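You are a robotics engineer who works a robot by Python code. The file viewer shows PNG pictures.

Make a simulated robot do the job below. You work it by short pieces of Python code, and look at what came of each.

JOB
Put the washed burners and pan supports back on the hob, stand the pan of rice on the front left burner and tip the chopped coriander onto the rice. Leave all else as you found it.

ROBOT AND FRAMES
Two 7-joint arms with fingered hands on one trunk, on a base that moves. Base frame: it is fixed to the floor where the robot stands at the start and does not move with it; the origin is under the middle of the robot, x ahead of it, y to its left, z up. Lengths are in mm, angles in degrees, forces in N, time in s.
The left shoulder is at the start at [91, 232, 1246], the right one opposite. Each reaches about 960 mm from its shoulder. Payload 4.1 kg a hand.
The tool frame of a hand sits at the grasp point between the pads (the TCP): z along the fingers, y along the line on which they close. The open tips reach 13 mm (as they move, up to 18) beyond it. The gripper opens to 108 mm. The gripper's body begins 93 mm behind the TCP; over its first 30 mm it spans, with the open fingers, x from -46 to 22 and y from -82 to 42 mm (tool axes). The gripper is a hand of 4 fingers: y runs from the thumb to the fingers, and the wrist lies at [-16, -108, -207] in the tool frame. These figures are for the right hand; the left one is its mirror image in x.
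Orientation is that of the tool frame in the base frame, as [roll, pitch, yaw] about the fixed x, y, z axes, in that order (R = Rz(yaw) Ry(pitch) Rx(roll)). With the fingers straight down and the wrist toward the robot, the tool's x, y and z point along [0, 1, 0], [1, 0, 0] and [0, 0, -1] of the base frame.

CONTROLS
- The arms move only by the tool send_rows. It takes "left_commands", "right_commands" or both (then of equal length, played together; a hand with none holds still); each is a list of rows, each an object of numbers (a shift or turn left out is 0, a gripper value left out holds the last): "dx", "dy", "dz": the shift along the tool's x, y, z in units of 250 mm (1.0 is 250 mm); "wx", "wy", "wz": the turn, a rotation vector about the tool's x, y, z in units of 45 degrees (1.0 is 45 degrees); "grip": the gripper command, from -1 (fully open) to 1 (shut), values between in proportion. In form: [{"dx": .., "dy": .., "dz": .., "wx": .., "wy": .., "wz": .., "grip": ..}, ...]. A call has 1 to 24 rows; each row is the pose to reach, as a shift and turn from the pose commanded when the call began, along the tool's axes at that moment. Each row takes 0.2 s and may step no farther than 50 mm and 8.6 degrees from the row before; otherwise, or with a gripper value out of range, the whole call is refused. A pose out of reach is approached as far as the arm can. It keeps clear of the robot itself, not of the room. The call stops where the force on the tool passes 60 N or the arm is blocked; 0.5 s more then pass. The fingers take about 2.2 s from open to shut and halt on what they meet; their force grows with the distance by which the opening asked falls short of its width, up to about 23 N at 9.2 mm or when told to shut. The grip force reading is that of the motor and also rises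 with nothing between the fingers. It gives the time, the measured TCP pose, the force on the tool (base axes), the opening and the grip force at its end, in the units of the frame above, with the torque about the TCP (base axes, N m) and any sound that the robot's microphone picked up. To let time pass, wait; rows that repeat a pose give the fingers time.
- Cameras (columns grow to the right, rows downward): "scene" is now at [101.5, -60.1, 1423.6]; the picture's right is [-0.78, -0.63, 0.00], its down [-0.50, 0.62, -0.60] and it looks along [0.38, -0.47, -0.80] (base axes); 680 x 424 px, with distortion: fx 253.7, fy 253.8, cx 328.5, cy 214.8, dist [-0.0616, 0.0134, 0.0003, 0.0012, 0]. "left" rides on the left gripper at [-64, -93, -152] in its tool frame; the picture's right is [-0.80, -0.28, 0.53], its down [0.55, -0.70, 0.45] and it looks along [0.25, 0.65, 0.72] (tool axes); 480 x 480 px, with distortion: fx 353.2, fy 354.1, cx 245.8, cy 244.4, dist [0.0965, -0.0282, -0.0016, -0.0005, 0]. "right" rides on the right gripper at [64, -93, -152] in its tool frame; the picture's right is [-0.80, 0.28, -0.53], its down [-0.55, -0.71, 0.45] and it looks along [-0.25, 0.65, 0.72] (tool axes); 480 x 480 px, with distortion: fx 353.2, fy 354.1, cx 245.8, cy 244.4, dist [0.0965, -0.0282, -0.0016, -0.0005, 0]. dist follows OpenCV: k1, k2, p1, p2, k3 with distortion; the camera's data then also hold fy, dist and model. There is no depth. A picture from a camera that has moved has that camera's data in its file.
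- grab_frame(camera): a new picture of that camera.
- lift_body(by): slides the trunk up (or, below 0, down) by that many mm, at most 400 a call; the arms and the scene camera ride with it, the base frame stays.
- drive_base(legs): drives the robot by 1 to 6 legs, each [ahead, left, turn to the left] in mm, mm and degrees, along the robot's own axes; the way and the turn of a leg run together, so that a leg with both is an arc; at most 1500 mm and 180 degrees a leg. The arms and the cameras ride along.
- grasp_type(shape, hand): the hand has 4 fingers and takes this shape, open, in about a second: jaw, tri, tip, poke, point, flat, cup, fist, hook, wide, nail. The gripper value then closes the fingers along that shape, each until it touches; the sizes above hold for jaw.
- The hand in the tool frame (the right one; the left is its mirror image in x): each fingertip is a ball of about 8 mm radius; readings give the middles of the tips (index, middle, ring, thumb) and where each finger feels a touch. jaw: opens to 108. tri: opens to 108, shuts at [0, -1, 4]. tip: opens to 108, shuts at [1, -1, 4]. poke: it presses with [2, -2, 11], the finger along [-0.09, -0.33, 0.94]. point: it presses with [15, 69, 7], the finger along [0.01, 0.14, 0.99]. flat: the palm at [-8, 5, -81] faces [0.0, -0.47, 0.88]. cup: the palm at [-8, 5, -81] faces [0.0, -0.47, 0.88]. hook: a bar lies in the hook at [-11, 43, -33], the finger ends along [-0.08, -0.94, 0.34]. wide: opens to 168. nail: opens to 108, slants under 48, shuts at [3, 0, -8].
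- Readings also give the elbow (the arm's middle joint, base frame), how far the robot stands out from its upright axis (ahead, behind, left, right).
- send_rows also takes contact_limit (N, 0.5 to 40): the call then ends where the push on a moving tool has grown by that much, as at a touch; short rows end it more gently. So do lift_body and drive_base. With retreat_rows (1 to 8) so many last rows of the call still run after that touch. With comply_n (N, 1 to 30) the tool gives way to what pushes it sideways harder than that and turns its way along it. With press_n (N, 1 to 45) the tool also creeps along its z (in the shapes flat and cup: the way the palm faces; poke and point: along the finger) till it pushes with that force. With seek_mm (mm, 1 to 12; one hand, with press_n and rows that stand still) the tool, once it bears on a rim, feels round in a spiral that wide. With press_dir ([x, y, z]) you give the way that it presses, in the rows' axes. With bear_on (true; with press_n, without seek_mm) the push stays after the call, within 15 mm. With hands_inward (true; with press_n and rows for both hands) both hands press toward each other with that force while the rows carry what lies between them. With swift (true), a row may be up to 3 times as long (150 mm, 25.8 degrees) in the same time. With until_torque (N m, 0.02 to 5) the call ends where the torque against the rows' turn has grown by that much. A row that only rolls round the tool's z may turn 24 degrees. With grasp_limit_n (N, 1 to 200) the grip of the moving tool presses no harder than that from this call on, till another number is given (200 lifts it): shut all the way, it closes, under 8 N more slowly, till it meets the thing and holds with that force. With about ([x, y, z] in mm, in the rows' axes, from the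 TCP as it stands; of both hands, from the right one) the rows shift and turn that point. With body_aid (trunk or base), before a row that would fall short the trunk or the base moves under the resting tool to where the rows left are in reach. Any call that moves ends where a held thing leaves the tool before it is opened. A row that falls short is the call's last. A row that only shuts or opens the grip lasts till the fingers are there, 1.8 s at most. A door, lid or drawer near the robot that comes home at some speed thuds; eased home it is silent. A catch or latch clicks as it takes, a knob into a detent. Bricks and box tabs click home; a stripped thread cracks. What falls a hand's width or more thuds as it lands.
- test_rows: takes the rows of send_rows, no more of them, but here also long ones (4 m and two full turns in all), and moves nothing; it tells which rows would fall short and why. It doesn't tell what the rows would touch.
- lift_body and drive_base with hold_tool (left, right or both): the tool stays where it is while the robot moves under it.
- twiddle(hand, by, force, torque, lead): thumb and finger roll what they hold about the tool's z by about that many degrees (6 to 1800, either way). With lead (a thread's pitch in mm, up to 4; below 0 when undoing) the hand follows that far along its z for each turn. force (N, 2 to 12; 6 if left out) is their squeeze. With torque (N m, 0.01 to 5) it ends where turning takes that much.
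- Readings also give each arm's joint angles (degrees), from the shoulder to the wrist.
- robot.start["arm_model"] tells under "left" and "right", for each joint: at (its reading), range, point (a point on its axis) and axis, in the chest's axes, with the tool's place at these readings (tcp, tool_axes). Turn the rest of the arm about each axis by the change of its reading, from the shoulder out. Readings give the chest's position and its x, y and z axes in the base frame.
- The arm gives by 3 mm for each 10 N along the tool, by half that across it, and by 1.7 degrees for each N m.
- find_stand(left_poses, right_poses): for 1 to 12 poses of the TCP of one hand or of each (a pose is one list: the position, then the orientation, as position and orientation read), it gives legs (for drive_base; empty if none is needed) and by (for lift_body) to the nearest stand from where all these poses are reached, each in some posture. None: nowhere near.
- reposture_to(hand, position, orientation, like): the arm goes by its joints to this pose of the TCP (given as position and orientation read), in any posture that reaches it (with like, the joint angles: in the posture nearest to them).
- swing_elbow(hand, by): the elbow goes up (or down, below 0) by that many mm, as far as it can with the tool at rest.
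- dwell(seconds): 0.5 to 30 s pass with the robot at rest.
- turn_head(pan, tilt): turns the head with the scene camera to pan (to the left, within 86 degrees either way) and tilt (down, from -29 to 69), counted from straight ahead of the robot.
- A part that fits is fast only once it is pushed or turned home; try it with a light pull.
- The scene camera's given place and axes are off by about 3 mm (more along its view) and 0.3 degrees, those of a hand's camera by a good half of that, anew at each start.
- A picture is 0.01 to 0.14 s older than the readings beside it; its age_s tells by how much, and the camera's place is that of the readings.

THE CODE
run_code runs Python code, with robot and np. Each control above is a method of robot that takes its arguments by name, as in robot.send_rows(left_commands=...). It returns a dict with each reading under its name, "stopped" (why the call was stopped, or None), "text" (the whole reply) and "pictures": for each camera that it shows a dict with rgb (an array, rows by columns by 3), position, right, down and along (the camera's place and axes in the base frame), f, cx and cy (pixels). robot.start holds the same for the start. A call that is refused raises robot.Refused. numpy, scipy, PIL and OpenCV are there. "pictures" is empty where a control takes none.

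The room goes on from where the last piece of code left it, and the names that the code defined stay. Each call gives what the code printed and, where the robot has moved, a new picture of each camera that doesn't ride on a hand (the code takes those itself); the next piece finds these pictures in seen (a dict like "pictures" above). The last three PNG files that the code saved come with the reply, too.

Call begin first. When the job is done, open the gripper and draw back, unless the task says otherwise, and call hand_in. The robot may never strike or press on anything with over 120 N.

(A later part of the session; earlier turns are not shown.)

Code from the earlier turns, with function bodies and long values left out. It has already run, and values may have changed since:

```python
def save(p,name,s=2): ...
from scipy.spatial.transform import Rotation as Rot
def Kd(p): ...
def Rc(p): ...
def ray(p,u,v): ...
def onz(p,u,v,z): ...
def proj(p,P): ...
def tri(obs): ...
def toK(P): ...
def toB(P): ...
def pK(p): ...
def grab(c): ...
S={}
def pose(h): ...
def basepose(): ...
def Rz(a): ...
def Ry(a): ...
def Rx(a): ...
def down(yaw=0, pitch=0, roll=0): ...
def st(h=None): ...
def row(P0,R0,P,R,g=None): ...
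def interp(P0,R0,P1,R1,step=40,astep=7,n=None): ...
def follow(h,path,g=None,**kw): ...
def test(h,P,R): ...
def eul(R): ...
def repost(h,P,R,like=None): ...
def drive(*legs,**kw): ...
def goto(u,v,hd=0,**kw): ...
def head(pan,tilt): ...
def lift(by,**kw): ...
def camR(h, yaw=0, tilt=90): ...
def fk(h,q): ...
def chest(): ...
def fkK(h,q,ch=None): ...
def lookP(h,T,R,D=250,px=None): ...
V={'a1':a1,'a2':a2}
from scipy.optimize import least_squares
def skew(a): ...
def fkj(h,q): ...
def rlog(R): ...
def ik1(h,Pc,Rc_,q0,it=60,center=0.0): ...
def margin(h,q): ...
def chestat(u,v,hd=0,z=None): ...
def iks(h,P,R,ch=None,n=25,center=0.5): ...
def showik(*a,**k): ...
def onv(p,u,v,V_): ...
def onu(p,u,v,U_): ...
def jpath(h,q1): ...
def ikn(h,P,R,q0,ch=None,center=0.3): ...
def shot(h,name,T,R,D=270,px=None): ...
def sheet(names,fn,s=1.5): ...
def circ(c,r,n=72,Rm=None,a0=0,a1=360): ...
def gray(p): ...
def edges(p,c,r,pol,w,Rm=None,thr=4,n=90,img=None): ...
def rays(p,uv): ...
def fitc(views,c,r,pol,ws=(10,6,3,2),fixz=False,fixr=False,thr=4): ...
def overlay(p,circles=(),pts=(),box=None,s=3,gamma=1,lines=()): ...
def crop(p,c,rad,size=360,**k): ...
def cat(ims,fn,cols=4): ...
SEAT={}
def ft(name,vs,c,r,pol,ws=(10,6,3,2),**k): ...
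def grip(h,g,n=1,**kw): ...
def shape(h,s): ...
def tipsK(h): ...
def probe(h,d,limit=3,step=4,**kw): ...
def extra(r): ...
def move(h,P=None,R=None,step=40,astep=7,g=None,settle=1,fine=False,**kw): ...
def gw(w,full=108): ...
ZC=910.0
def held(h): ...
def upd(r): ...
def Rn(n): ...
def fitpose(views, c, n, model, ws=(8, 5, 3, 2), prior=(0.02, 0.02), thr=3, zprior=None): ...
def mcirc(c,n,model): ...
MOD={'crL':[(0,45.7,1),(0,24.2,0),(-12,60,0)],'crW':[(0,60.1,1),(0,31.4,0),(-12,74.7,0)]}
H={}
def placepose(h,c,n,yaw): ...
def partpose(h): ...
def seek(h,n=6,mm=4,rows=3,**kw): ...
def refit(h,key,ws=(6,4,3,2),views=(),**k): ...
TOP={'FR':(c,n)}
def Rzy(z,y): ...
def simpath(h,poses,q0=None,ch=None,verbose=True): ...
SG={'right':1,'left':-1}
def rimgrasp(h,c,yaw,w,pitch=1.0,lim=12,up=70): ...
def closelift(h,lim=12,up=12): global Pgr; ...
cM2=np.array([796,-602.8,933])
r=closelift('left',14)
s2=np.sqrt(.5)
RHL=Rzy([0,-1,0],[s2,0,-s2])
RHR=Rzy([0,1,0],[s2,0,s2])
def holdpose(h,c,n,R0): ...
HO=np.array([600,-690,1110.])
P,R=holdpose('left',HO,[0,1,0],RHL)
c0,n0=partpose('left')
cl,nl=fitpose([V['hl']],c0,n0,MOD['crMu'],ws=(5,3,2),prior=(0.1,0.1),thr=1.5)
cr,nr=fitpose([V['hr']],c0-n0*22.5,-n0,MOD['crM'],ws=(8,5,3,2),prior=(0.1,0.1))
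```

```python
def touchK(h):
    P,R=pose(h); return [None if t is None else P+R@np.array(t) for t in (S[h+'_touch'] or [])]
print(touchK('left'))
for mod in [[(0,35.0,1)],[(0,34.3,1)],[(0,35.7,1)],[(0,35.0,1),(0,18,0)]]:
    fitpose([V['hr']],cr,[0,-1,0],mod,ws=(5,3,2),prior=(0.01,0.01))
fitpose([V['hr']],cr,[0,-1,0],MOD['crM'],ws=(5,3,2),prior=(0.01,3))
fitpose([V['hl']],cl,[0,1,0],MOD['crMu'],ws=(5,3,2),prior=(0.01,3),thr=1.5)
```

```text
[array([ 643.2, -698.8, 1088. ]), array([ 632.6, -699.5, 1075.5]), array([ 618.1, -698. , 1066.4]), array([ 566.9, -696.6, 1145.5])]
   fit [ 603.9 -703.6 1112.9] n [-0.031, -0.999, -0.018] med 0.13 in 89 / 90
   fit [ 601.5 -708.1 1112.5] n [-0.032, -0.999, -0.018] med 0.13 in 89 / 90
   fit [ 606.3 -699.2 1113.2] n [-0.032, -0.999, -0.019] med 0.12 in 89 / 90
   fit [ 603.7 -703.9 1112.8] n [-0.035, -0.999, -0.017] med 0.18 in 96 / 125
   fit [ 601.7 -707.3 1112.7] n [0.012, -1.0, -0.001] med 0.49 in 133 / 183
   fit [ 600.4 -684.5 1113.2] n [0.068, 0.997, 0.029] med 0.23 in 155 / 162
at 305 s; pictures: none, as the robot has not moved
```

```python
MOD['crM']=[(0,34.4,1),(0,18.0,0),(-11.5,48.7,0)]
def align(R0,a_tool,n):
    cur=R0@a_tool; n=np.array(n,float)/np.linalg.norm(n); a=np.cross(cur,n); s=np.linalg.norm(a)
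    return Rot.from_rotvec(a/max(s,1e-9)*np.arctan2(s,cur@n)).as_matrix()@R0
ctop=np.array([601.3,-707.3,1112.7]); ax=np.array([0.04,1,0.02]); ax/=np.linalg.norm(ax)
Rb=align(RHR,np.array([0,0,1.]),ax)@Ry(4.5); gc=np.array([-7.5,0,3.5])
Pb=ctop+ax*14.5-Rb@gc
move('right',Pb-ax*35,Rb,step=15,fine=True)
move('right',Pb,Rb,step=5,contact_limit=3,fine=True); held('right'); held('left')
T=tipsK('right')-ctop; print('depth',T@ax,'radius',np.linalg.norm(T-np.outer(T@ax,ax),axis=1))
grip('right',1,2,grasp_limit_n=12); held('right'); held('left')
T=tipsK('right')-ctop; print('depth',T@ax,'radius',np.linalg.norm(T-np.outer(T@ax,ax),axis=1))
V['hr']=grab('right'); V['hl']=grab('left'); sheet(['hl','hr'],'a.png',1.2)
```

```text
right w 119.7 gf 0.1 F [-0.8  0.3  0.2] tipsZ [1171.2 1157.5 1146.  1065.7] touch None
left w 90.0 gf 13.7 F [ 0.1  0.4 -0.5] tipsZ [1087.  1073.4 1062.6 1150.3] touch [[-6.5, 46.0, 0.7], [9.1, 48.5, -1.9], [24.6, 43.7, -5.3], [4.3, -47.5, -1.5]]
depth [12.2 14.4 12.2 11.6] radius [68.9 66.1 70.2 65.9]
right w 88.8 gf 11.5 F [-0.7  1.4  0.6] tipsZ [1159.9 1146.1 1133.4 1074.3] touch [[6.9, 44.8, -2.3], [-9.5, 47.2, -3.9], [-26.5, 43.9, -5.0], [-5.8, -48.7, 0.3]]
left w 90.0 gf 13.9 F [-0.3 -0.8  0.6] tipsZ [1088.3 1073.2 1062.9 1150.7] touch [[-7.5, 45.9, 1.2], [9.0, 47.4, -2.0], [25.3, 44.3, -5.1], [5.9, -48.3, -1.7]]
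depth [16.6 17.5 14.7 16.5] radius [52.1 48.6 51.6 55.7]
at 313 s; pictures: scene, a.png
```

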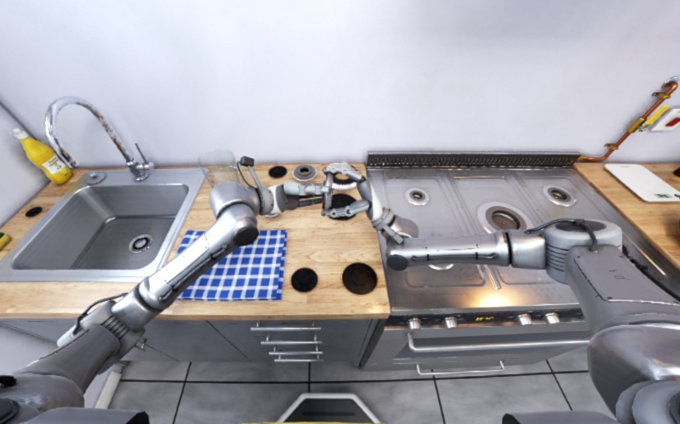

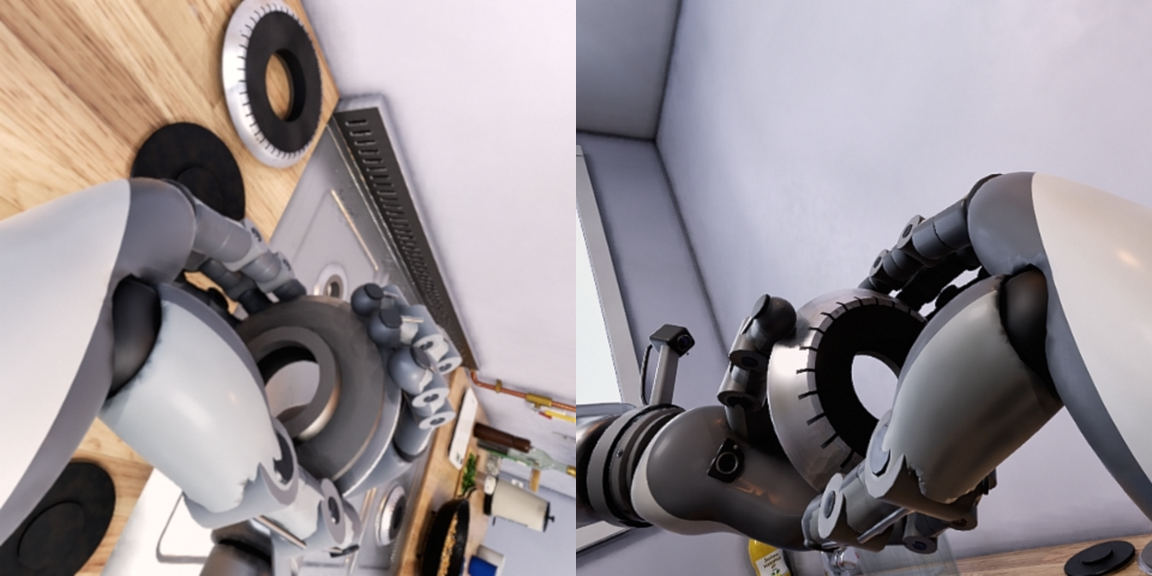

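```python
grip('right',gw(108,168),1)
move('right',Pb-ax*3.2+Rb[:,1]*1.5,Rb,fine=True)
grip('right',1,2,grasp_limit_n=13); held('right'); print(np.array(S['right_fingertips']))
tz=np.array(S['right_fingertips'])[:,2]; tt=S['right_touch']
ok=all(t is not None and t[2]<z+0.3 for t,z in zip(tt,tz)); print(ok)
if ok:
    grip('left',gw(116,168),2); held('left'); held('right')
    P,R=pose('left'); move('left',P+[0,70,0],step=15); held('right')
    P,R=pose('right'); H['right']=(R.T@(ctop-P),R.T@(-ax))
    c,n=refit('right','crM'); print(H['right'])
    overlay(V['g'],circles=mcirc(c,n,MOD['crM']),s=1.3).save('a.png')
```

```text
STOPPED: stopped in row 2 (right hand): the held thing left the tool; the commanded pose is now the measured one
right w 48.7 gf 13.1 F [1.4 0.8 0.9] tipsZ [1146.3 1136.5 1127.5 1096.1] touch [[8.0, 26.6, -3.8], None, None, [-1.3, -26.5, 11.3]]
[[  8.2  30.4   3.7]
 [ -9.5  34.1   4.3]
 [-26.9  39.2  -0.7]
 [ -1.7 -30.5   3.1]]
False
at 319 s; pictures: scene
```

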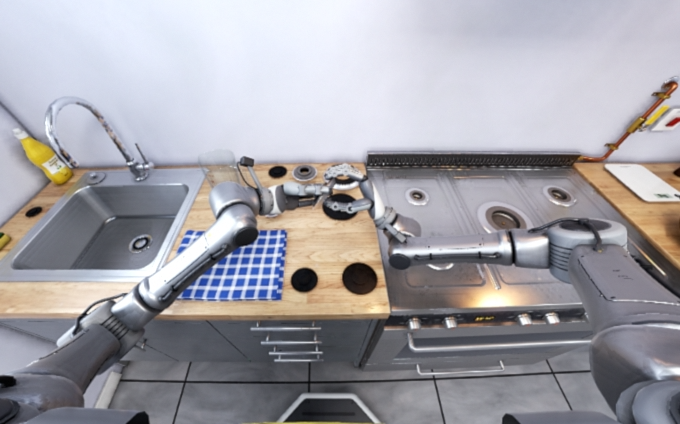

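```python
held('left'); print(np.array(S['left_fingertips'])); st()
V['hr']=grab('right'); V['hl']=grab('left'); V['s']=grab('scene')
cat([overlay(V['hl'],s=1.2),overlay(V['hr'],s=1.2),crop(V['s'],HO,150,576)],'a.png')
```

```text
left w 79.3 gf 13.7 F [-1.1 -0.3 -1.6] tipsZ [1087.9 1077.5 1067.5 1146.2] touch [[-8.5, 45.2, -0.9], [7.5, 39.9, -1.5], None, [4.5, -45.6, -2.8]]
[[ -9.   48.3   4.2]
 [  9.9  44.3   3.7]
 [ 26.7  41.4   0.5]
 [  5.5 -48.5   2.8]]
left P [ 606.9 -696.8 1115.5] z [0.07, -0.99, 0.07] y [0.71, -0.0, -0.71] F [-1.1 -0.3 -1.6] w 79.3 gf 13.7 q [25, 34, -35, 121, 48, -45, 130] elb [258, -277, 1054]
right P [ 597.7 -700.  1118.7] z [-0.02, 1.0, 0.07] y [0.7, -0.04, 0.71] F [1.4 0.8 0.9] w 48.7 gf 13.1 q [52, 46, -88, 102, 71, 56, 40] elb [369, -1150, 1188]
base [   2.1 -701.8    0.4] chest z 1338.4 out [672.0, 289.0, 505.0, 528.0] t 319.1
at 319 s; pictures: a.png
```

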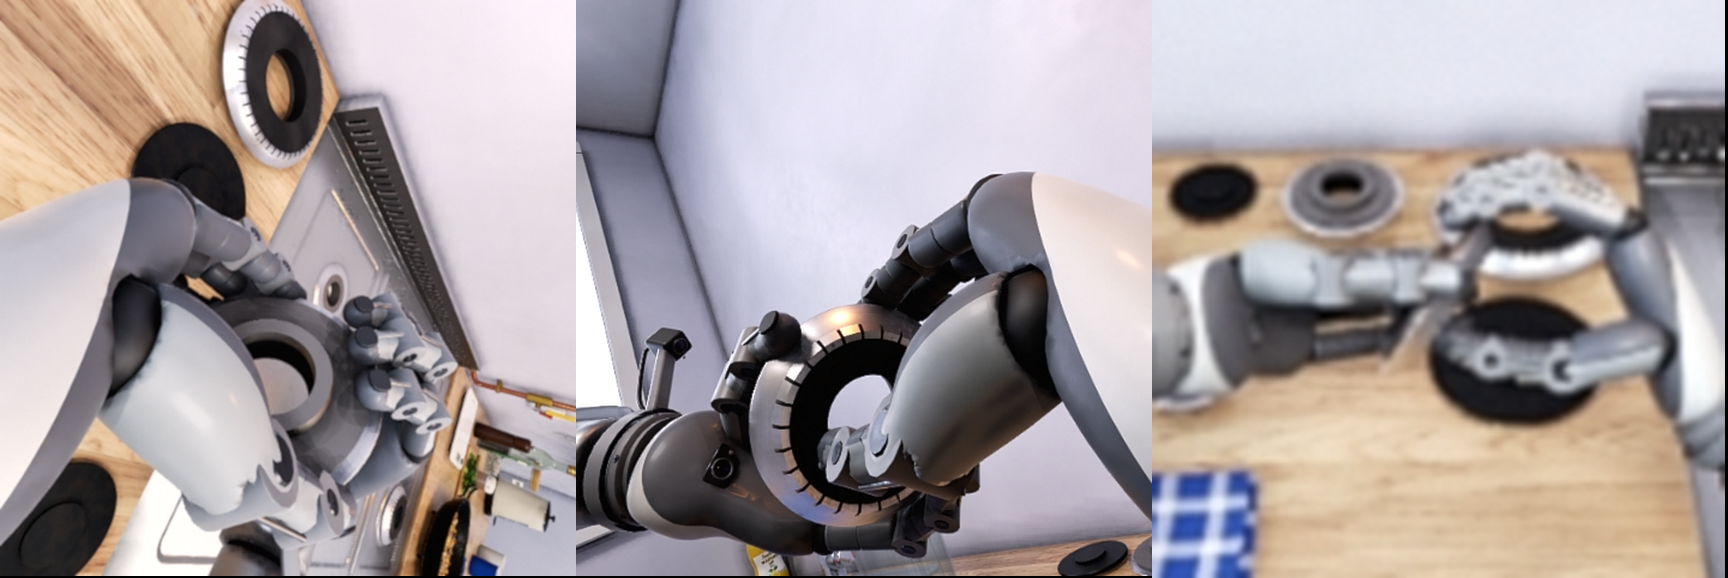

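```python
Pl,Rl=pose('left')
grip('right',gw(62,168),1); held('left'); held('right')
V['hr']=grab('right'); V['hl']=grab('left')
cc=np.array([600,-697,1113.])
best=None
for ang in [-40,-30,30,40]:
    nn=Rot.from_rotvec(Rl[:,1]*ang,degrees=True).apply(ax)
    try: c,n=fitpose([V['hr']],cc-nn*10,-nn,MOD['crM'][:2],ws=(14,10,6,3,2),prior=(0.02,0.02))
    except Exception as e: print(e); continue
    print(ang,nn*100)
```

```text
left w 74.4 gf 14.1 F [ 0.7 -0.  -1.1] tipsZ [1090.3 1080.4 1069.  1145.4] touch [[-9.8, 44.0, -2.8], None, None, [4.4, -44.5, -4.1]]
right w 60.5 gf 0.1 F [0.3 0.4 0.6] tipsZ [1152.9 1139.  1127.3 1088. ] touch None
   fit [ 571.4 -761.6 1104.7] n [0.222, -0.725, 0.652] med 0.3 in 34 / 42
-40 [-42.2  79.3 -44. ]
   fit [ 569.8 -763.2 1104.7] n [0.234, -0.709, 0.665] med 0.25 in 32 / 40
-30 [-31.8  88.6 -33.7]
   fit [ 580.3 -724.  1108.7] n [0.119, -0.768, -0.63] med 0.29 in 66 / 76
30 [39.  84.4 36.9]
   fit [ 579.9 -724.8 1108.5] n [0.119, -0.753, -0.647] med 0.32 in 61 / 69
40 [48.8 73.8 46.7]
at 320 s; pictures: scene
```

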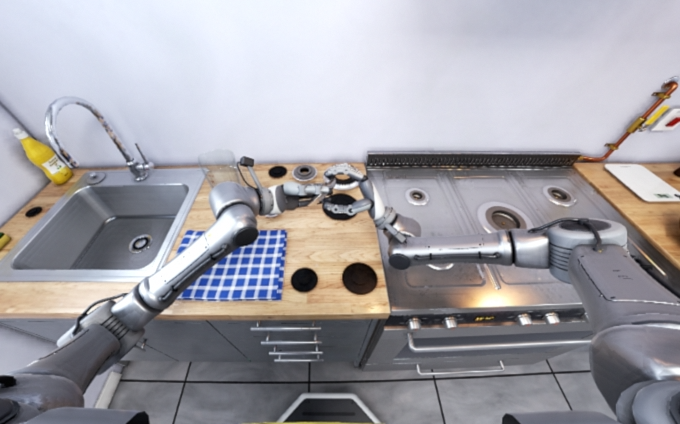

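```python
print(np.array(S['left_fingertips']),touchK('left'))
V['s']=grab('scene')
nn=Rot.from_rotvec(Rl[:,1]*35,degrees=True).apply(ax)
cl,nl=fitpose([V['hl']],cc+nn*12,nn,MOD['crMu'],ws=(14,10,6,3,2),prior=(0.02,0.02),thr=1.5)
cr,nr=fitpose([V['hr']],cl-nl*22.5,-nl,MOD['crM'],ws=(8,6,3,2),prior=(0.1,0.1))
cat([crop(V['hl'],cc,85,576,circles=mcirc(cl,nl,MOD['crMu']),gamma=0.7),crop(V['hr'],cc,85,576,circles=mcirc(cr,nr,MOD['crM']),gamma=0.7),crop(V['s'],cc,110,576,circles=mcirc(cl,nl,MOD['crMu'])[-1:])],'a.png')
```

```text
[[-10.5  46.9   4.5]
 [ 10.6  39.8   3.5]
 [ 27.   39.2  -0.3]
 [  5.6 -47.2   3.3]] [array([ 644.8, -693.1, 1091.3]), None, None, array([ 572.1, -693.1, 1143.7])]
   fit [ 605.6 -682.  1122.6] n [0.483, 0.798, 0.361] med 0.36 in 94 / 110
   fit [ 592.2 -702.4 1115.2] n [-0.457, -0.842, -0.286] med 0.4 in 70 / 82
at 320 s; pictures: a.png
```

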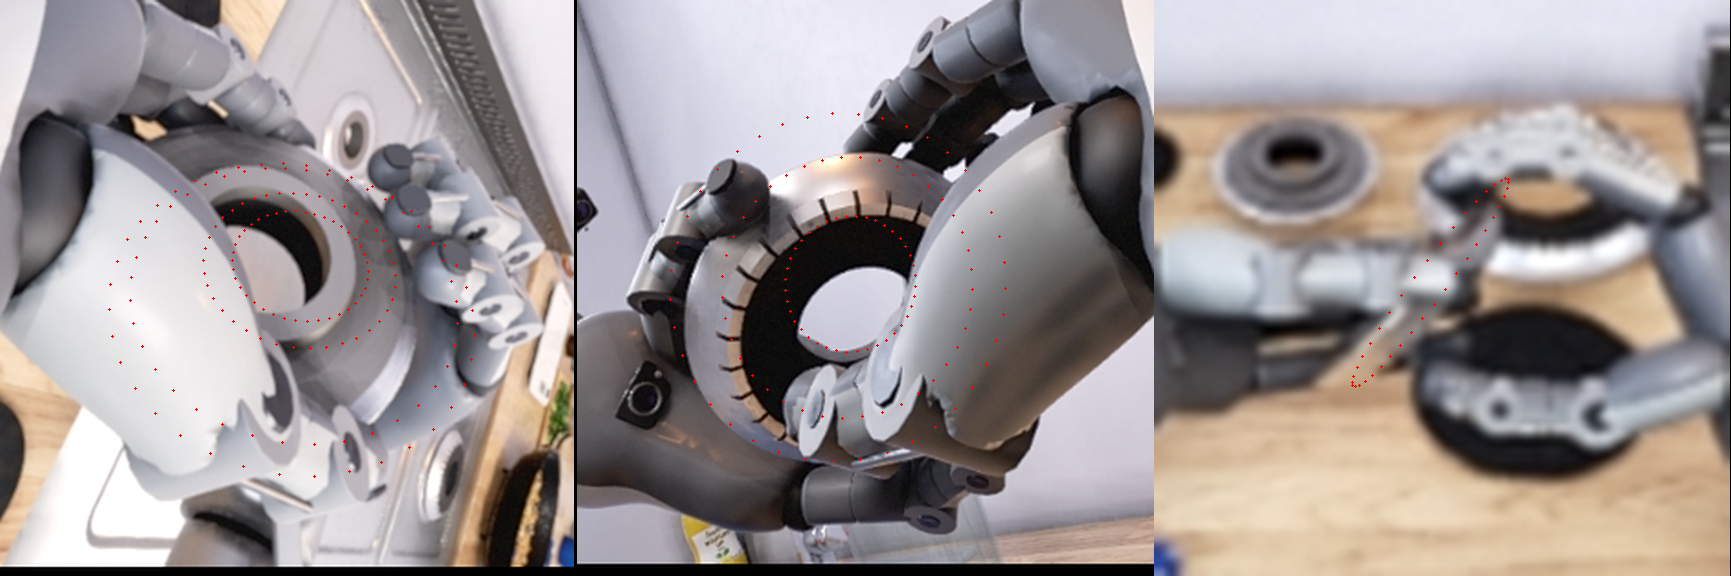

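```python
def uncrop(p,c,rad,size,pts,x0=0,y0=0):
    uv=proj(p,c)[0]; h=rad*p['f']/np.linalg.norm(np.array(c)-p['position']); s=size/(2*h)
    b=np.array([int(uv[0]-h),int(uv[1]-h)]); return (np.array(pts,float)-[x0,y0])/s+b-0.5
def fitpts(obs,c,n):
    R0=Rn(n); c0=np.array(c,float)
    E=[(p['position'],rays(p,uv),dz,r) for p,uv,dz,r in obs]
    def pr(x): R=R0@Rot.from_rotvec([x[3],x[4],0],degrees=True).as_matrix(); return c0+R0@x[:3],R
    def res(x):
        c,R=pr(x); nn=R[:,2]; o=[]
        for oo,d,dz,r in E:
            cc=c+nn*dz; X=oo+d*(((cc-oo)@nn)/(d@nn))[:,None]; o.append(np.linalg.norm(X-cc,axis=1)-r)
        return np.concatenate(o)
    s=least_squares(res,np.zeros(5),loss='soft_l1'); c,R=pr(s.x); print('   pts fit',c,np.round(R[:,2],3).tolist(),np.abs(res(s.x)).mean().round(2)); return c,R[:,2]
U=lambda k,pts,x0:uncrop(V[k],cc,85,576,pts,x0)
obs=[(V['hl'],U('hl',[(210,215),(250,197),(290,207),(320,245),(326,285),(305,315)],0),-22.5,18),
(V['hl'],U('hl',[(187,195),(220,170),(270,165),(320,190),(352,240),(356,285),(340,325),(305,338)],0),-22.5,25.3),
(V['hl'],U('hl',[(415,340),(408,380),(390,412)],0),-12.5,48.7),
(V['hr'],U('hr',[(742,340),(748,300),(770,262),(810,228),(860,213),(900,215),(750,390),(775,428)],577),0,34.4),
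(V['hr'],U('hr',[(687,350),(790,170),(850,153),(900,160),(940,185),(705,405),(750,447)],577),-11.5,48.7)]
cr,nr=fitpts(obs,[590,-700,1105],-nn)
cl,nl=fitpose([V['hl']],cr-nr*22.5,-nr,MOD['crMu'],ws=(3,2),prior=(0.2,0.2),thr=1.5)
cr2,nr2=fitpose([V['hr']],cr,nr,MOD['crM'],ws=(3,2),prior=(0.2,0.2))
cat([crop(V['hl'],cc,85,480,circles=mcirc(cr-nr*22.5,-nr,MOD['crMu']),gamma=0.7),crop(V['hr'],cc,85,480,circles=mcirc(cr,nr,MOD['crM']),gamma=0.7),crop(V['s'],cc,110,480,circles=mcirc(cr,nr,MOD['crM'])[-1:])],'a.png')
for h in ['left','right']:
    T=tipsK(h)-cr; print(h,'depth',T@-nr,'radius',np.linalg.norm(T-np.outer(T@nr,nr),axis=1))
```

```text
pts fit [ 596.6 -691.9 1103.1] [-0.376, -0.727, -0.574] 0.96
   fit [ 605.1 -674.  1116.2] n [0.415, 0.691, 0.592] med 0.18 in 154 / 175
   fit [ 598.  -690.5 1103.9] n [-0.411, -0.713, -0.568] med 0.41 in 130 / 151
left depth [  5.8  -8.2 -17.9   7.9] radius [53.1 39.  35.5 50.2]
right depth [ 32.2  30.3  25.7 -20.2] radius [44.3 40.5 47.8 19.7]
at 320 s; pictures: a.png
```

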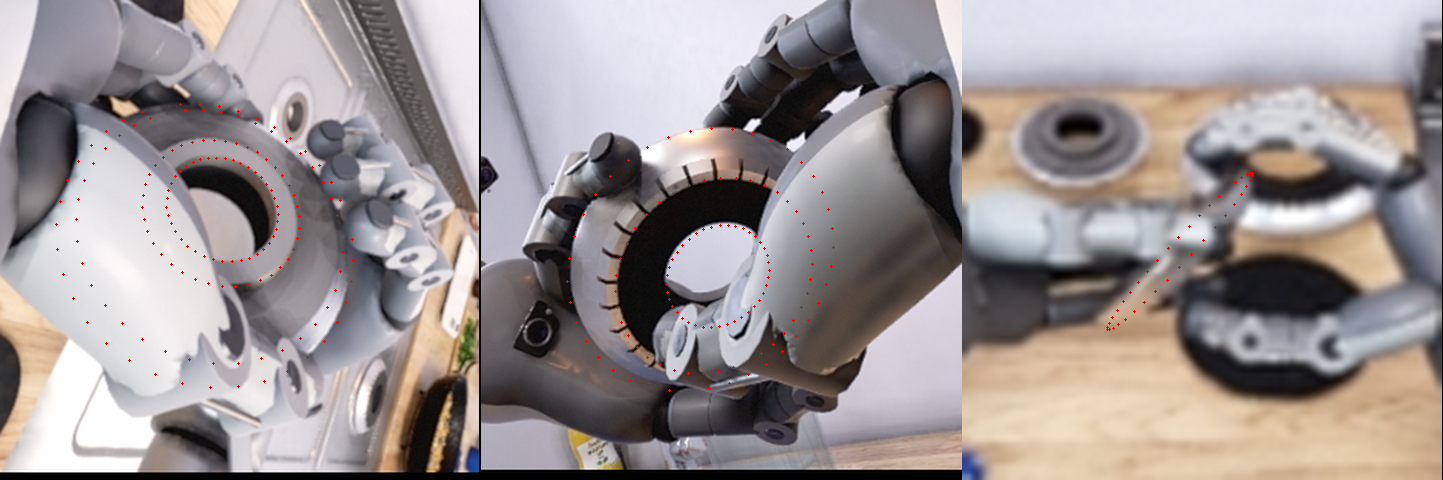

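```python
Pl,Rl=pose('left'); H['left']=(Rl.T@(cl-Pl),Rl.T@nl)
grip('right',gw(128,168),2); held('right')
move('right',pose('right')[0]+[0,-90,0],step=10,contact_limit=3); held('left')
HO2=np.array([600,-685,1112.])
P,R=holdpose('left',HO2,[0,1,0],Rl); print(P,np.round(R,2).tolist()); print(test('left',P,R)[:200])
move('left',P,R,astep=3,step=10); held('left'); st('left')
move('right',HO+[0,-85,0]+RHR@[8,0,0],RHR,fine=True)
V['hr']=grab('right'); V['hl']=grab('left')
cl,nl=fitpose([V['hl']],*partpose('left'),MOD['crMu'],ws=(6,4,3,2),prior=(0.1,0.1),thr=1.5)
cr,nr=fitpose([V['hr']],cl-nl*22.5,-nl,MOD['crM'][:1],ws=(8,5,3,2),prior=(0.05,0.05))
cat([crop(V['hl'],cl,80,480,circles=mcirc(cl,nl,MOD['crMu']),gamma=0.8),crop(V['hr'],cr,80,480,circles=mcirc(cr,nr,MOD['crM']),gamma=0.8)],'a.png')
```

```text
right w 128.3 gf 0.1 F [0.7 0.6 0. ] tipsZ [1175.2 1161.9 1150.2 1063.1] touch None
left w 71.2 gf 13.8 F [-0.5  0.4 -0.7] tipsZ [1090.3 1081.4 1069.  1145.5] touch [[-9.8, 45.1, -5.0], [4.7, 37.3, -1.8], None, [4.3, -45.2, -3.4]]
[ 611.2 -700.3 1124.8] [[-0.49, 0.74, 0.47], [-0.78, -0.13, -0.61], [-0.39, -0.66, 0.64]]
every row is in reach
left fingertips at the last pose, as now bent (base frame): [[852.0, -438.0, 1101.0], [844.0, -456.0, 1098.0], [837.0, -471.0, 1089.0], [779.0, -464.0, 1156.0]]
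left w 70.8 gf 14.3 F [-0.2 -0.5 -1.7] tipsZ [1101.  1098.6 1089.1 1154.5] touch [[-11.3, 45.8, -4.0], [5.0, 37.7, -2.6], None, [3.4, -44.5, -5.0]]
left P [ 611.7 -701.5 1125.1] z [0.47, -0.61, 0.64] y [0.74, -0.12, -0.66] F [-0.2 -0.5 -1.7] w 70.8 gf 14.3 q [2, -2, -26, 116, 23, -23, 135] elb [109, -491, 956]
   fit [ 600.9 -685.9 1111.2] n [0.001, 1.0, 0.026] med 0.21 in 199 / 207
   fit [ 603.5 -706.8 1112.6] n [0.003, -1.0, -0.012] med 0.14 in 88 / 90
at 334 s; pictures: scene, a.png
```

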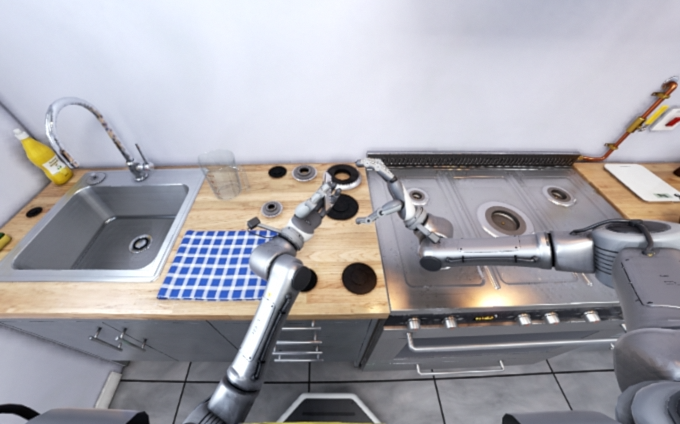

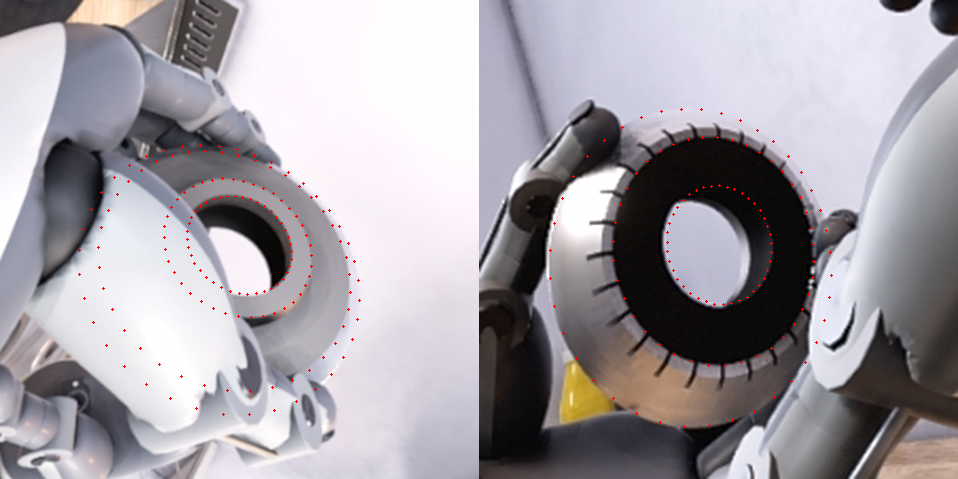

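```python
def depths(h,c,ax):
    T=tipsK(h)-c; print('   ',h,'depth',T@ax,'radius',np.linalg.norm(T-np.outer(T@ax,ax),axis=1))
def under(h):
    tz=np.array(S[h+'_fingertips'])[:,2]; tt=S[h+'_touch'] or [None]*4
    return [None if t is None else round(float(z-t[2]),1) for t,z in zip(tt,tz)]
ctop=np.array([602.6,-707.4,1112.0]); ax=np.array([0.0,1,0.02]); ax/=np.linalg.norm(ax)
a=np.radians(36)
Rb=align(Rzy([0,1,0],[np.cos(a),0,np.sin(a)]),np.array([0,0,1.]),ax)@Ry(4.5); gc=np.array([-7.5,-1.0,3.5])
Pb=ctop+ax*16-Rb@gc
grip('right',gw(112,168),2)
move('right',Pb-ax*40,Rb,step=15,fine=True,contact_limit=3)
move('right',Pb,Rb,step=5,contact_limit=2.5,fine=True); held('right'); depths('right',ctop,ax)
if S['right_touch'] is None:
    grip('right',gw(100,168),1); held('right'); depths('right',ctop,ax)
    grip('right',1,2,grasp_limit_n=12); held('right'); held('left'); depths('right',ctop,ax); print(under('right'))
V['hr']=grab('right'); V['hl']=grab('left'); sheet(['hl','hr'],'a.png',1.0)
```

```text
right w 112.4 gf 0.1 F [-0.4  1.   0. ] tipsZ [1163.6 1148.3 1135.  1075.2] touch None
    right depth [14.9 16.7 14.  14.7] radius [66.6 65.2 70.  61.3]
right w 101.1 gf 0.0 F [-1.3 -0.2  0.1] tipsZ [1159.7 1144.4 1130.6 1078.3] touch [None, None, None, [-5.9, -50.5, 0.7]]
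    right depth [16.8 17.9 14.4 16.6] radius [60.5 60.  62.1 58. ]
right w 90.0 gf 12.1 F [-0.3  0.6  0.8] tipsZ [1153.9 1139.4 1124.5 1079. ] touch [[8.6, 43.1, 0.1], [-10.5, 46.5, -0.8], [-26.2, 41.5, -2.9], [-6.0, -51.2, -0.6]]
left w 71.1 gf 13.8 F [ 0.7 -0.6 -0.4] tipsZ [1100.  1097.6 1089.1 1154.6] touch [[-9.9, 45.4, -5.1], None, None, [3.1, -44.7, -4.9]]
    right depth [18.  18.  15.1 16.2] radius [51.6 50.6 53.1 55.8]
[5.5, 4.9, 2.7, 3.0]
at 345 s; pictures: scene, a.png
```

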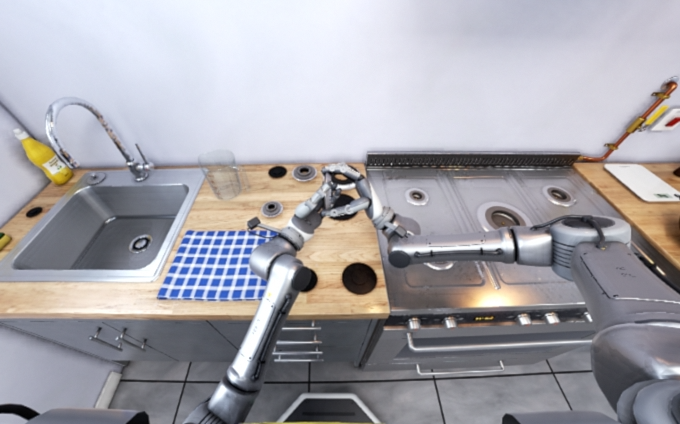

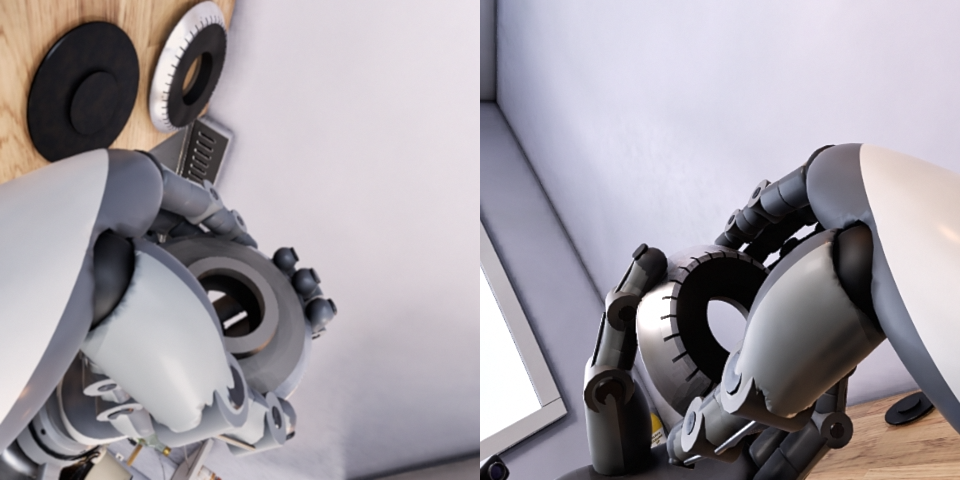

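```python
grip('left',gw(135,168),2); held('left'); held('right'); depths('left',ctop,ax)
r=move('left',pose('left')[0]+[0,90,10],step=8,contact_limit=3); held('right'); print(under('right'))
P,R=pose('right'); H['right']=(R.T@(ctop-P),R.T@(-ax))
if not r['stopped']:
    move('left',[610,-520,1130],RHL)
    move('left',[620,-450,1130],down(-35))
    c,n=refit('right','crM'); print(H['right'])
    P,R=placepose('right',[600,-800,1050],[0,0,1],20); move('right',P,R,astep=5); held('right'); print(under('right'))
    c,n=refit('right','crM'); print(H['right'])
    overlay(V['g'],circles=mcirc(c,n,MOD['crM']),s=1.3).save('a.png'); st()
```

```text
left w 134.5 gf 0.2 F [-0.5 -0.   0.7] tipsZ [1075.9 1068.4 1058.7 1166.8] touch None
right w 89.3 gf 12.0 F [-0.2  0.1  1.2] tipsZ [1153.8 1138.3 1122.8 1079.2] touch [[7.4, 43.5, -0.1], [-9.8, 46.7, -2.2], [-26.8, 42.0, -5.0], [-5.7, -50.9, -1.5]]
    left depth [  5.3  -9.6 -21.4  11.3] radius [74.4 72.1 70.1 76.1]
right w 89.3 gf 12.0 F [0.1 0.1 1.2] tipsZ [1153.8 1138.3 1122.7 1079.2] touch [[7.2, 44.0, 0.2], [-10.1, 46.5, -2.8], [-25.9, 42.4, -4.5], [-6.2, -51.2, 0.0]]
[5.4, 6.3, 4.0, 2.4]
   fit [ 605.7 -697.  1112.1] n [0.012, -0.995, -0.101] med 0.51 in 30 / 37
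(array([-8.8,  0.8, -4.3]), array([ 0., -0., -1.]))
right w 77.6 gf 12.3 F [ 0.7  0.6 -0.2] tipsZ [1040.6 1039.6 1043.9 1045.2] touch [[8.6, 44.4, -11.9], [-9.6, 49.1, -14.5], [-25.4, 46.3, -16.9], [-5.2, -47.4, -1.8]]
[15.2, 18.8, 17.0, 4.3]
   fit [ 598.7 -802.2 1051.4] n [-0.029, 0.048, 0.998] med 0.4 in 50 / 55
(array([-8.3, -0.8, -5.7]), array([ 0.1, -0.1, -1. ]))
left P [ 619.5 -449.4 1130. ] z [-0.01, -0.0, -1.0] y [0.82, -0.58, -0.01] F [ 0.1 -0.7  0.3] w 134.5 gf 0.0 q [52, 72, -50, 123, 68, -59, 29] elb [289, -137, 1310]
right P [ 596.4 -794.2 1045.6] z [-0.04, -0.02, -1.0] y [0.94, 0.35, -0.04] F [ 0.7  0.6 -0.2] w 77.6 gf 12.3 q [44, 41, -51, 124, 35, -86, 55] elb [357, -1135, 1151]
base [   2.1 -701.8    0.4] chest z 1338.3 out [711.0, 289.0, 634.0, 510.0] t 364.6
at 365 s; pictures: scene, a.png
```

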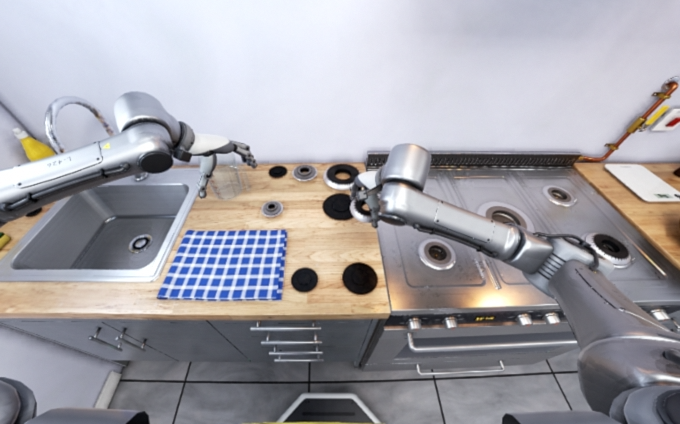

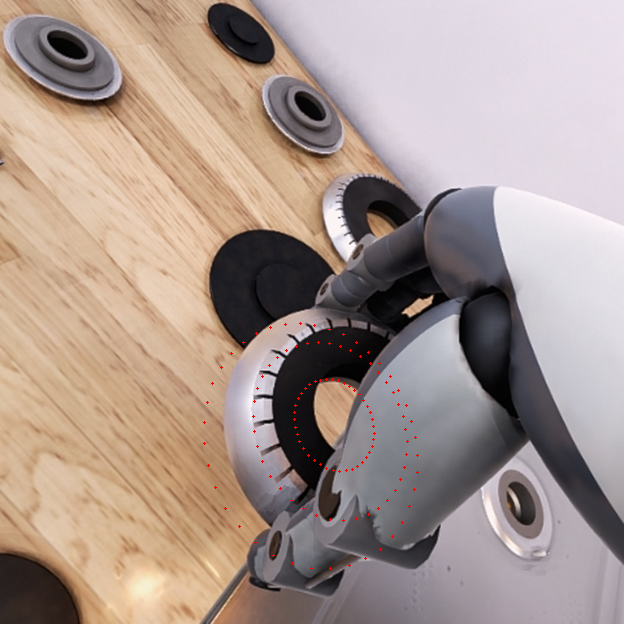

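```python
def setdown(h,xy,yaw,wopen,full=168,pitch=0.5):
    Rg=down(yaw,pitch)@Ry(4.5*SG[h]); gc=np.array([-8.0*SG[h],0,4])
    Pg=np.array([xy[0],xy[1],ZC+8])-Rg@gc
    move(h,Pg+[0,0,25],Rg,step=20); probe(h,[0,0,-32],2.5,3); held(h)
    move(h,pose(h)[0]+[0,0,0.7],settle=0)
    w0=S[h+'_grip_width']
    r=upd(robot.send_rows(**{h+'_commands':[dict(grip=gw(w,full)) for w in np.linspace(w0,wopen,8)]})); extra(r); held(h)
    move(h,pose(h)[0]+[0,0,45],step=15)
def measure(h,key,c,yaws=(15,55),D=250,ws=(12,8,4,2),n=(0,0,1),thr=3,show=True,px=None,prior=(0.02,0.02)):
    vs=[]
    for i,y in enumerate(yaws): vs.append(shot(h,'t%d'%i,c,down(y),D,px))
    c0=np.array(c,float); c,n=fitpose(vs,c,n,MOD[key],ws=ws,thr=thr,prior=prior)
    if show: cat([crop(v,c,MOD[key][-1][1]*1.6,340,circles=mcirc(c,n,MOD[key]),gamma=0.7) for v in vs],'a.png')
    return c,n
setdown('right',(590,-740),25,116)
c,n=measure('right','crM',[590,-740,932.5],(50,20))
```

```text
STOPPED: stopped in row 11 (right hand): the force on the tool changed by as much as was asked; the commanded pose now 
right w 77.4 gf 11.5 F [0.4 0.5 0.8] tipsZ [922.3 919.8 922.2 920.9] touch [[8.0, 43.7, -10.7], [-12.9, 42.0, 12.6], [-24.8, 45.5, -17.4], [-6.0, -46.9, -2.3]]
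right w 112.2 gf 0.1 F [-0.4 -0.2 -0.6] tipsZ [921.6 921.9 925.  923.5] touch None
   fit [ 590.2 -743.4  933.5] n [0.026, 0.007, 1.0] med 0.42 in 419 / 498
at 377 s; pictures: scene, a.png
```

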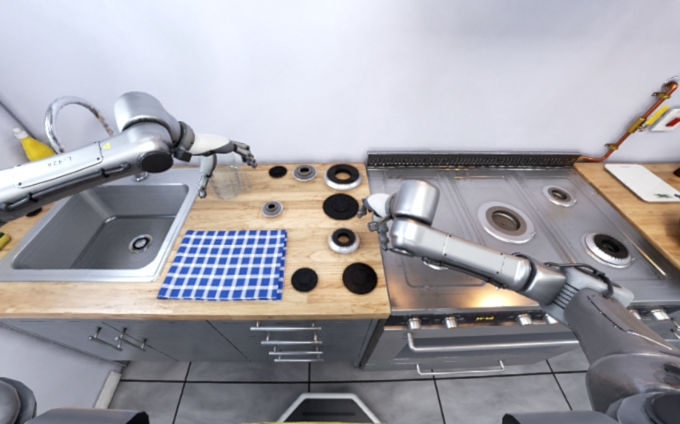

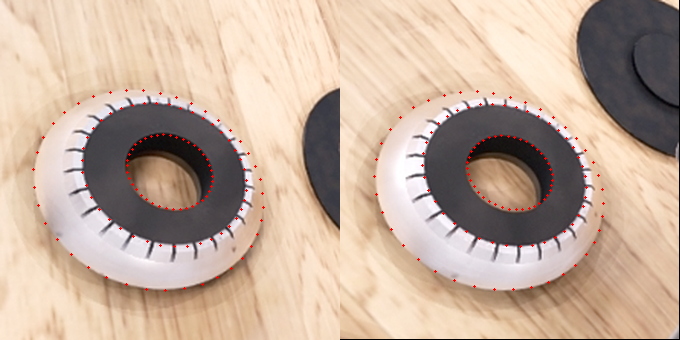

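```python
x=ft('m1',['t0','t1'],c,34.4,1,(3,2)); ft('m2',['t0','t1'],c,18,0,(3,2),thr=2); ft('m3',['t0','t1'],c-[0,0,11.5],48.7,0,(3,2),thr=1.5)
cM=np.array([x[0],x[1],932.5])
rimgrasp('right',cM,22,110,pitch=1.5)
r=closelift('right',8); print(under('right'))
if not r['stopped']:
    P,R=Pgr; H['right']=(R.T@(cM-P),R.T@np.array([0,0,1.]))
    move('right',P+[0,0,55],R,step=15); held('right'); print(under('right'))
    c,n=refit('right','crM'); print(H['right'])
    overlay(V['g'],circles=mcirc(c,n,MOD['crM']),s=1.1).save('a.png')
```

```text
m1 [ 589.2 -744.1  935.4   33.6] 0.19 179
m2 [ 589.  -744.1  935.2   18.2] 0.18 171
m3 [ 589.2 -744.1  923.    47.9] 0.23 136
   STOPPED: stopped in row 10 (right hand): the force on the tool changed by as much as was asked; the commanded pose now 
right w 110.0 gf 0.1 F [-0.8  0.5  0.2] tipsZ [920.5 918.9 920.4 918.4] touch [None, None, None, [-7.9, -62.5, 8.5]]
radii [65.9 64.5 68.4 61.1]
right w 95.4 gf 0.2 F [-0.9 -0.8  2.7] tipsZ [917.5 918.4 920.4 917.5] touch [None, [-13.1, 54.4, 9.8], None, [-4.3, -56.2, 7.1]]
right w 93.8 gf 8.1 F [-0.2 -0.3 -0.1] tipsZ [930.9 930.4 932.5 929.1] touch [[4.6, 48.6, 4.3], [-9.1, 50.9, 3.2], [-25.8, 47.6, 2.3], [-5.5, -45.0, -1.1]]
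[0.5, 0.7, -2.1, 4.0]
right w 94.4 gf 8.2 F [-0.6 -0.8 -2.1] tipsZ [973.1 972.6 976.  970.9] touch [[5.1, 48.8, 3.7], [-10.1, 50.2, 2.5], [-26.7, 47.4, 0.5], [-4.6, -45.2, -1.7]]
[1.1, 1.4, -1.4, 4.6]
   fit [ 593.2 -741.2  985.4] n [-0.007, 0.036, 0.999] med 0.34 in 127 / 140
(array([ -6.1,   5.3, -10.1]), array([ 0.1,  0. , -1. ]))
at 386 s; pictures: scene, a.png
```

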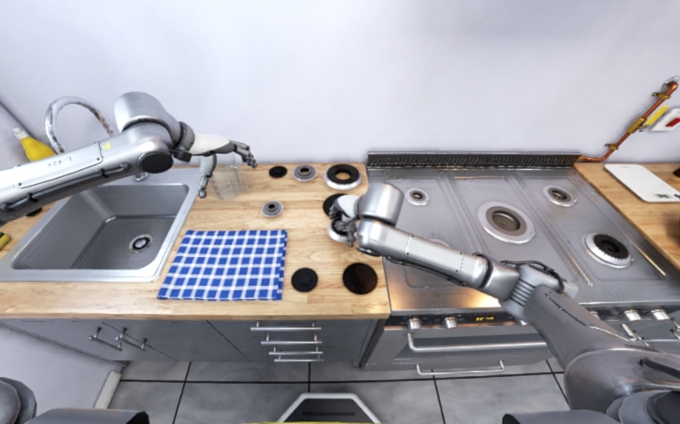

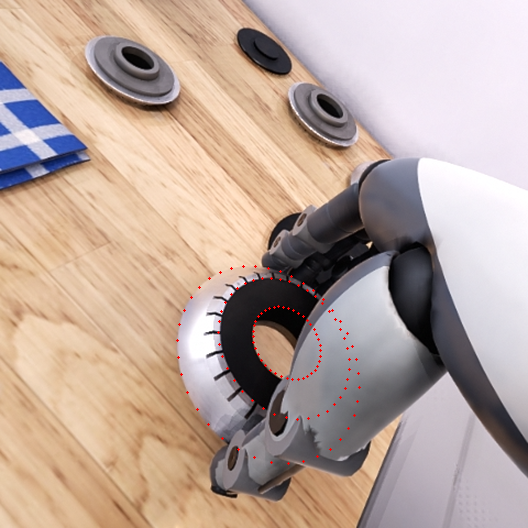

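```python
MOD['crM']=[(0,34.0,1),(0,18.3,0),(-12.3,48.5,0)]
def close(h,lim,tries=6):
    for i in range(tries):
        r=grip(h,1,2,grasp_limit_n=lim)
        if S[h+'_grip_force']>0.75*min(lim,20) or r['stopped']: break
    return r
def closelift(h,lim=10,up=12):
    global Pgr
    close(h,lim); held(h); Pgr=pose(h)
    P,R=Pgr; r=move(h,P+[0,0,up],R,step=3); held(h); print(under(h)); return r
def openslow(h,w1,full,n=8):
    w0=S[h+'_grip_width']
    r=upd(robot.send_rows(**{h+'_commands':[dict(grip=gw(w,full)) for w in np.linspace(w0,w1,n)]})); extra(r)
def seatcrown(key,seat,yaw=20,ht=22.5):
    h='right'; sx=SEAT[seat]; rr=MOD[key][-1][1]
    off=Rz(yaw)@np.array([25+0.3*rr,-(rr+sx[3]*0.3),0])
    P,R=placepose(h,sx[:3]+off+[0,0,75],[0,0,1],yaw); move(h,P,R,step=25,fine=True); V['g']=grab(h)
    x,e,n_=fitc([V['g']],[sx[0],sx[1],902.3],sx[3],1,(6,3,2),fixz=True); print('seat now',x,e,n_)
    x3,e,n_=fitc([V['g'],V[seat+'1'],V[seat+'2']],sx[:3],sx[3],1,(6,3,2)); print('seat 3 views',x3,e,n_)
    if n_>30 and np.linalg.norm(x[:2]-sx[:2])<4: sx=x; SEAT[seat]=x
    P,R=placepose(h,sx[:3]+[0,0,ht+22],[0,0,1],yaw); move(h,P,R,step=15,fine=True); refit(h,key,ws=(4,3,2))
    P,R=placepose(h,sx[:3]+[0,0,ht+8],[0,0,1],yaw); move(h,P,R,step=6,fine=True)
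    probe(h,[0,0,-20],2,2); held(h); c,n=refit(h,key,ws=(4,3,2)); print('offset',c-sx[:3])
    return c-sx[:3]
d=seatcrown('crM','FL')
```

```text
seat now [  557.6 -1028.3   902.3    27.3] 0.06 90
seat 3 views [  557.4 -1028.1   902.1    27.3] 0.37 226
   fit [  557.7 -1028.    948. ] n [0.03, -0.072, 0.997] med 0.13 in 143 / 147
   STOPPED: stopped in row 7 (right hand): the force on the tool changed by as much as was asked; the commanded pose now l
right w 92.6 gf 8.0 F [0.  0.6 0.6] tipsZ [907.2 909.1 912.  907.8] touch [[6.8, 46.8, 4.5], [-10.1, 50.1, 3.8], [-25.3, 45.9, 1.8], [-5.3, -45.7, -1.9]]
   fit [  556.1 -1029.    922.1] n [0.001, 0.045, 0.999] med 0.14 in 148 / 155
offset [-1.6 -0.7 19.8]
at 398 s; pictures: scene
```

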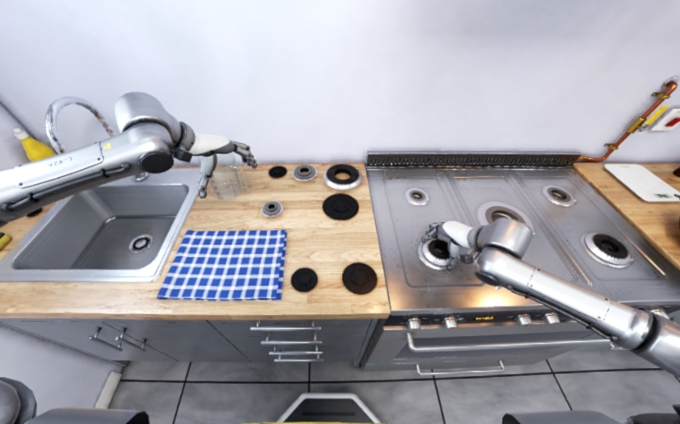

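```python
def release_check(key,seat,w1,full=168,yaws=(15,55),dz=16):
    h='right'; openslow(h,w1,full); held(h); move(h,pose(h)[0]+[0,0,45],step=12)
    c,n=measure(h,key,SEAT[seat][:3]+[0,0,dz],yaws,ws=(8,5,3,2)); print('offset',c-SEAT[seat][:3],'tilt',np.degrees(np.arccos(n[2])).round(1)); TOP[seat]=(c,n)
release_check('crM','FL',112)
```

```text
right w 112.7 gf 0.1 F [0.3 0.2 0.1] tipsZ [911.1 910.  913.1 906.9] touch None
   fit [  556.3 -1029.    922.5] n [0.053, 0.08, 0.995] med 0.19 in 474 / 492
offset [-1.3 -0.7 20.2] tilt 5.5
at 405 s; pictures: scene, a.png
```

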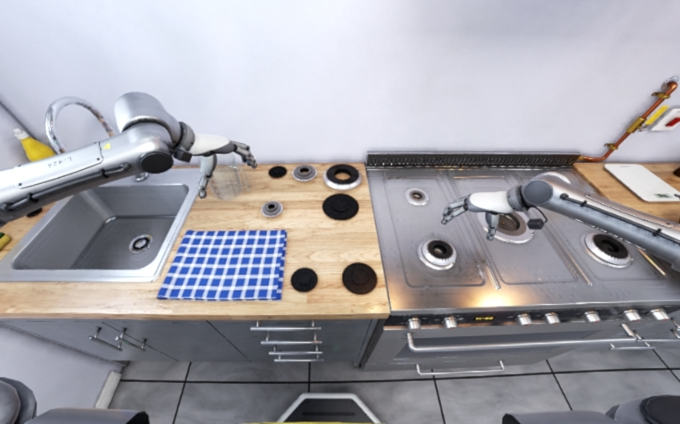

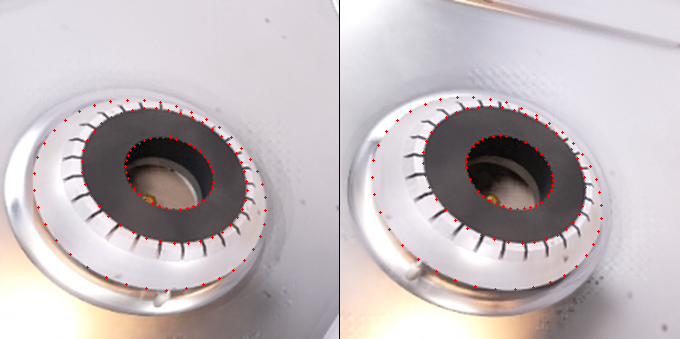

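```python
def nudge(c,bearing,rh,dist=3.5,depth=6,yaw=20,lim=2.5):
    h='right'
    if S[h+'_shape']!='poke': shape(h,'poke')
    R=down(yaw,17); tip=np.array(S[h+'_fingertips'])[0]
    d=Rz(bearing)@np.array([1.,0,0]); P=np.array(c)-R@tip
    move(h,P+[0,0,40],R); move(h,P+[0,0,14],R,fine=True,step=10)
    r=move(h,P+[0,0,-depth],R,step=4,contact_limit=2.5); held(h)
    if not r['stopped']:
        probe(h,d*(rh-8+dist),lim,1.5); held(h); print('tip rel',tipsK(h)[0]-c)
        move(h,P+[0,0,-depth],R,step=4)
    move(h,P+[0,0,50],R,step=12)
c,n=TOP['FL']
move('right',pose('right')[0]+[0,0,20]); shape('right','poke'); print(np.array(S['right_fingertips']))
nudge(c,48,18.3)
c,n=measure('right','crM',SEAT['FL'][:3]+[0,0,17],ws=(8,5,3,2)); print('offset',c-SEAT['FL'][:3],'tilt',np.degrees(np.arccos(n[2])).round(1)); TOP['FL']=(c,n)
```

```text
[[  2.4   6.7   4.7]
 [ -9.2  -3.8 -49.3]
 [-27.1  -8.5 -54.4]
 [  7.2  -0.6 -43.1]]
right w 0.2 gf 0.1 F [0.2 1.  0. ] tipsZ [916.8 966.9 974.1 960.2] touch None
right w 0.2 gf 0.0 F [0.1 0.2 0.2] tipsZ [915.3 965.4 972.6 958.7] touch None
tip rel [ 3.3  7.2 -7.2]
   fit [  555.  -1028.9   922.5] n [0.059, 0.082, 0.995] med 0.22 in 468 / 493
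offset [-2.6 -0.6 20.2] tilt 5.8
at 420 s; pictures: scene, a.png
```

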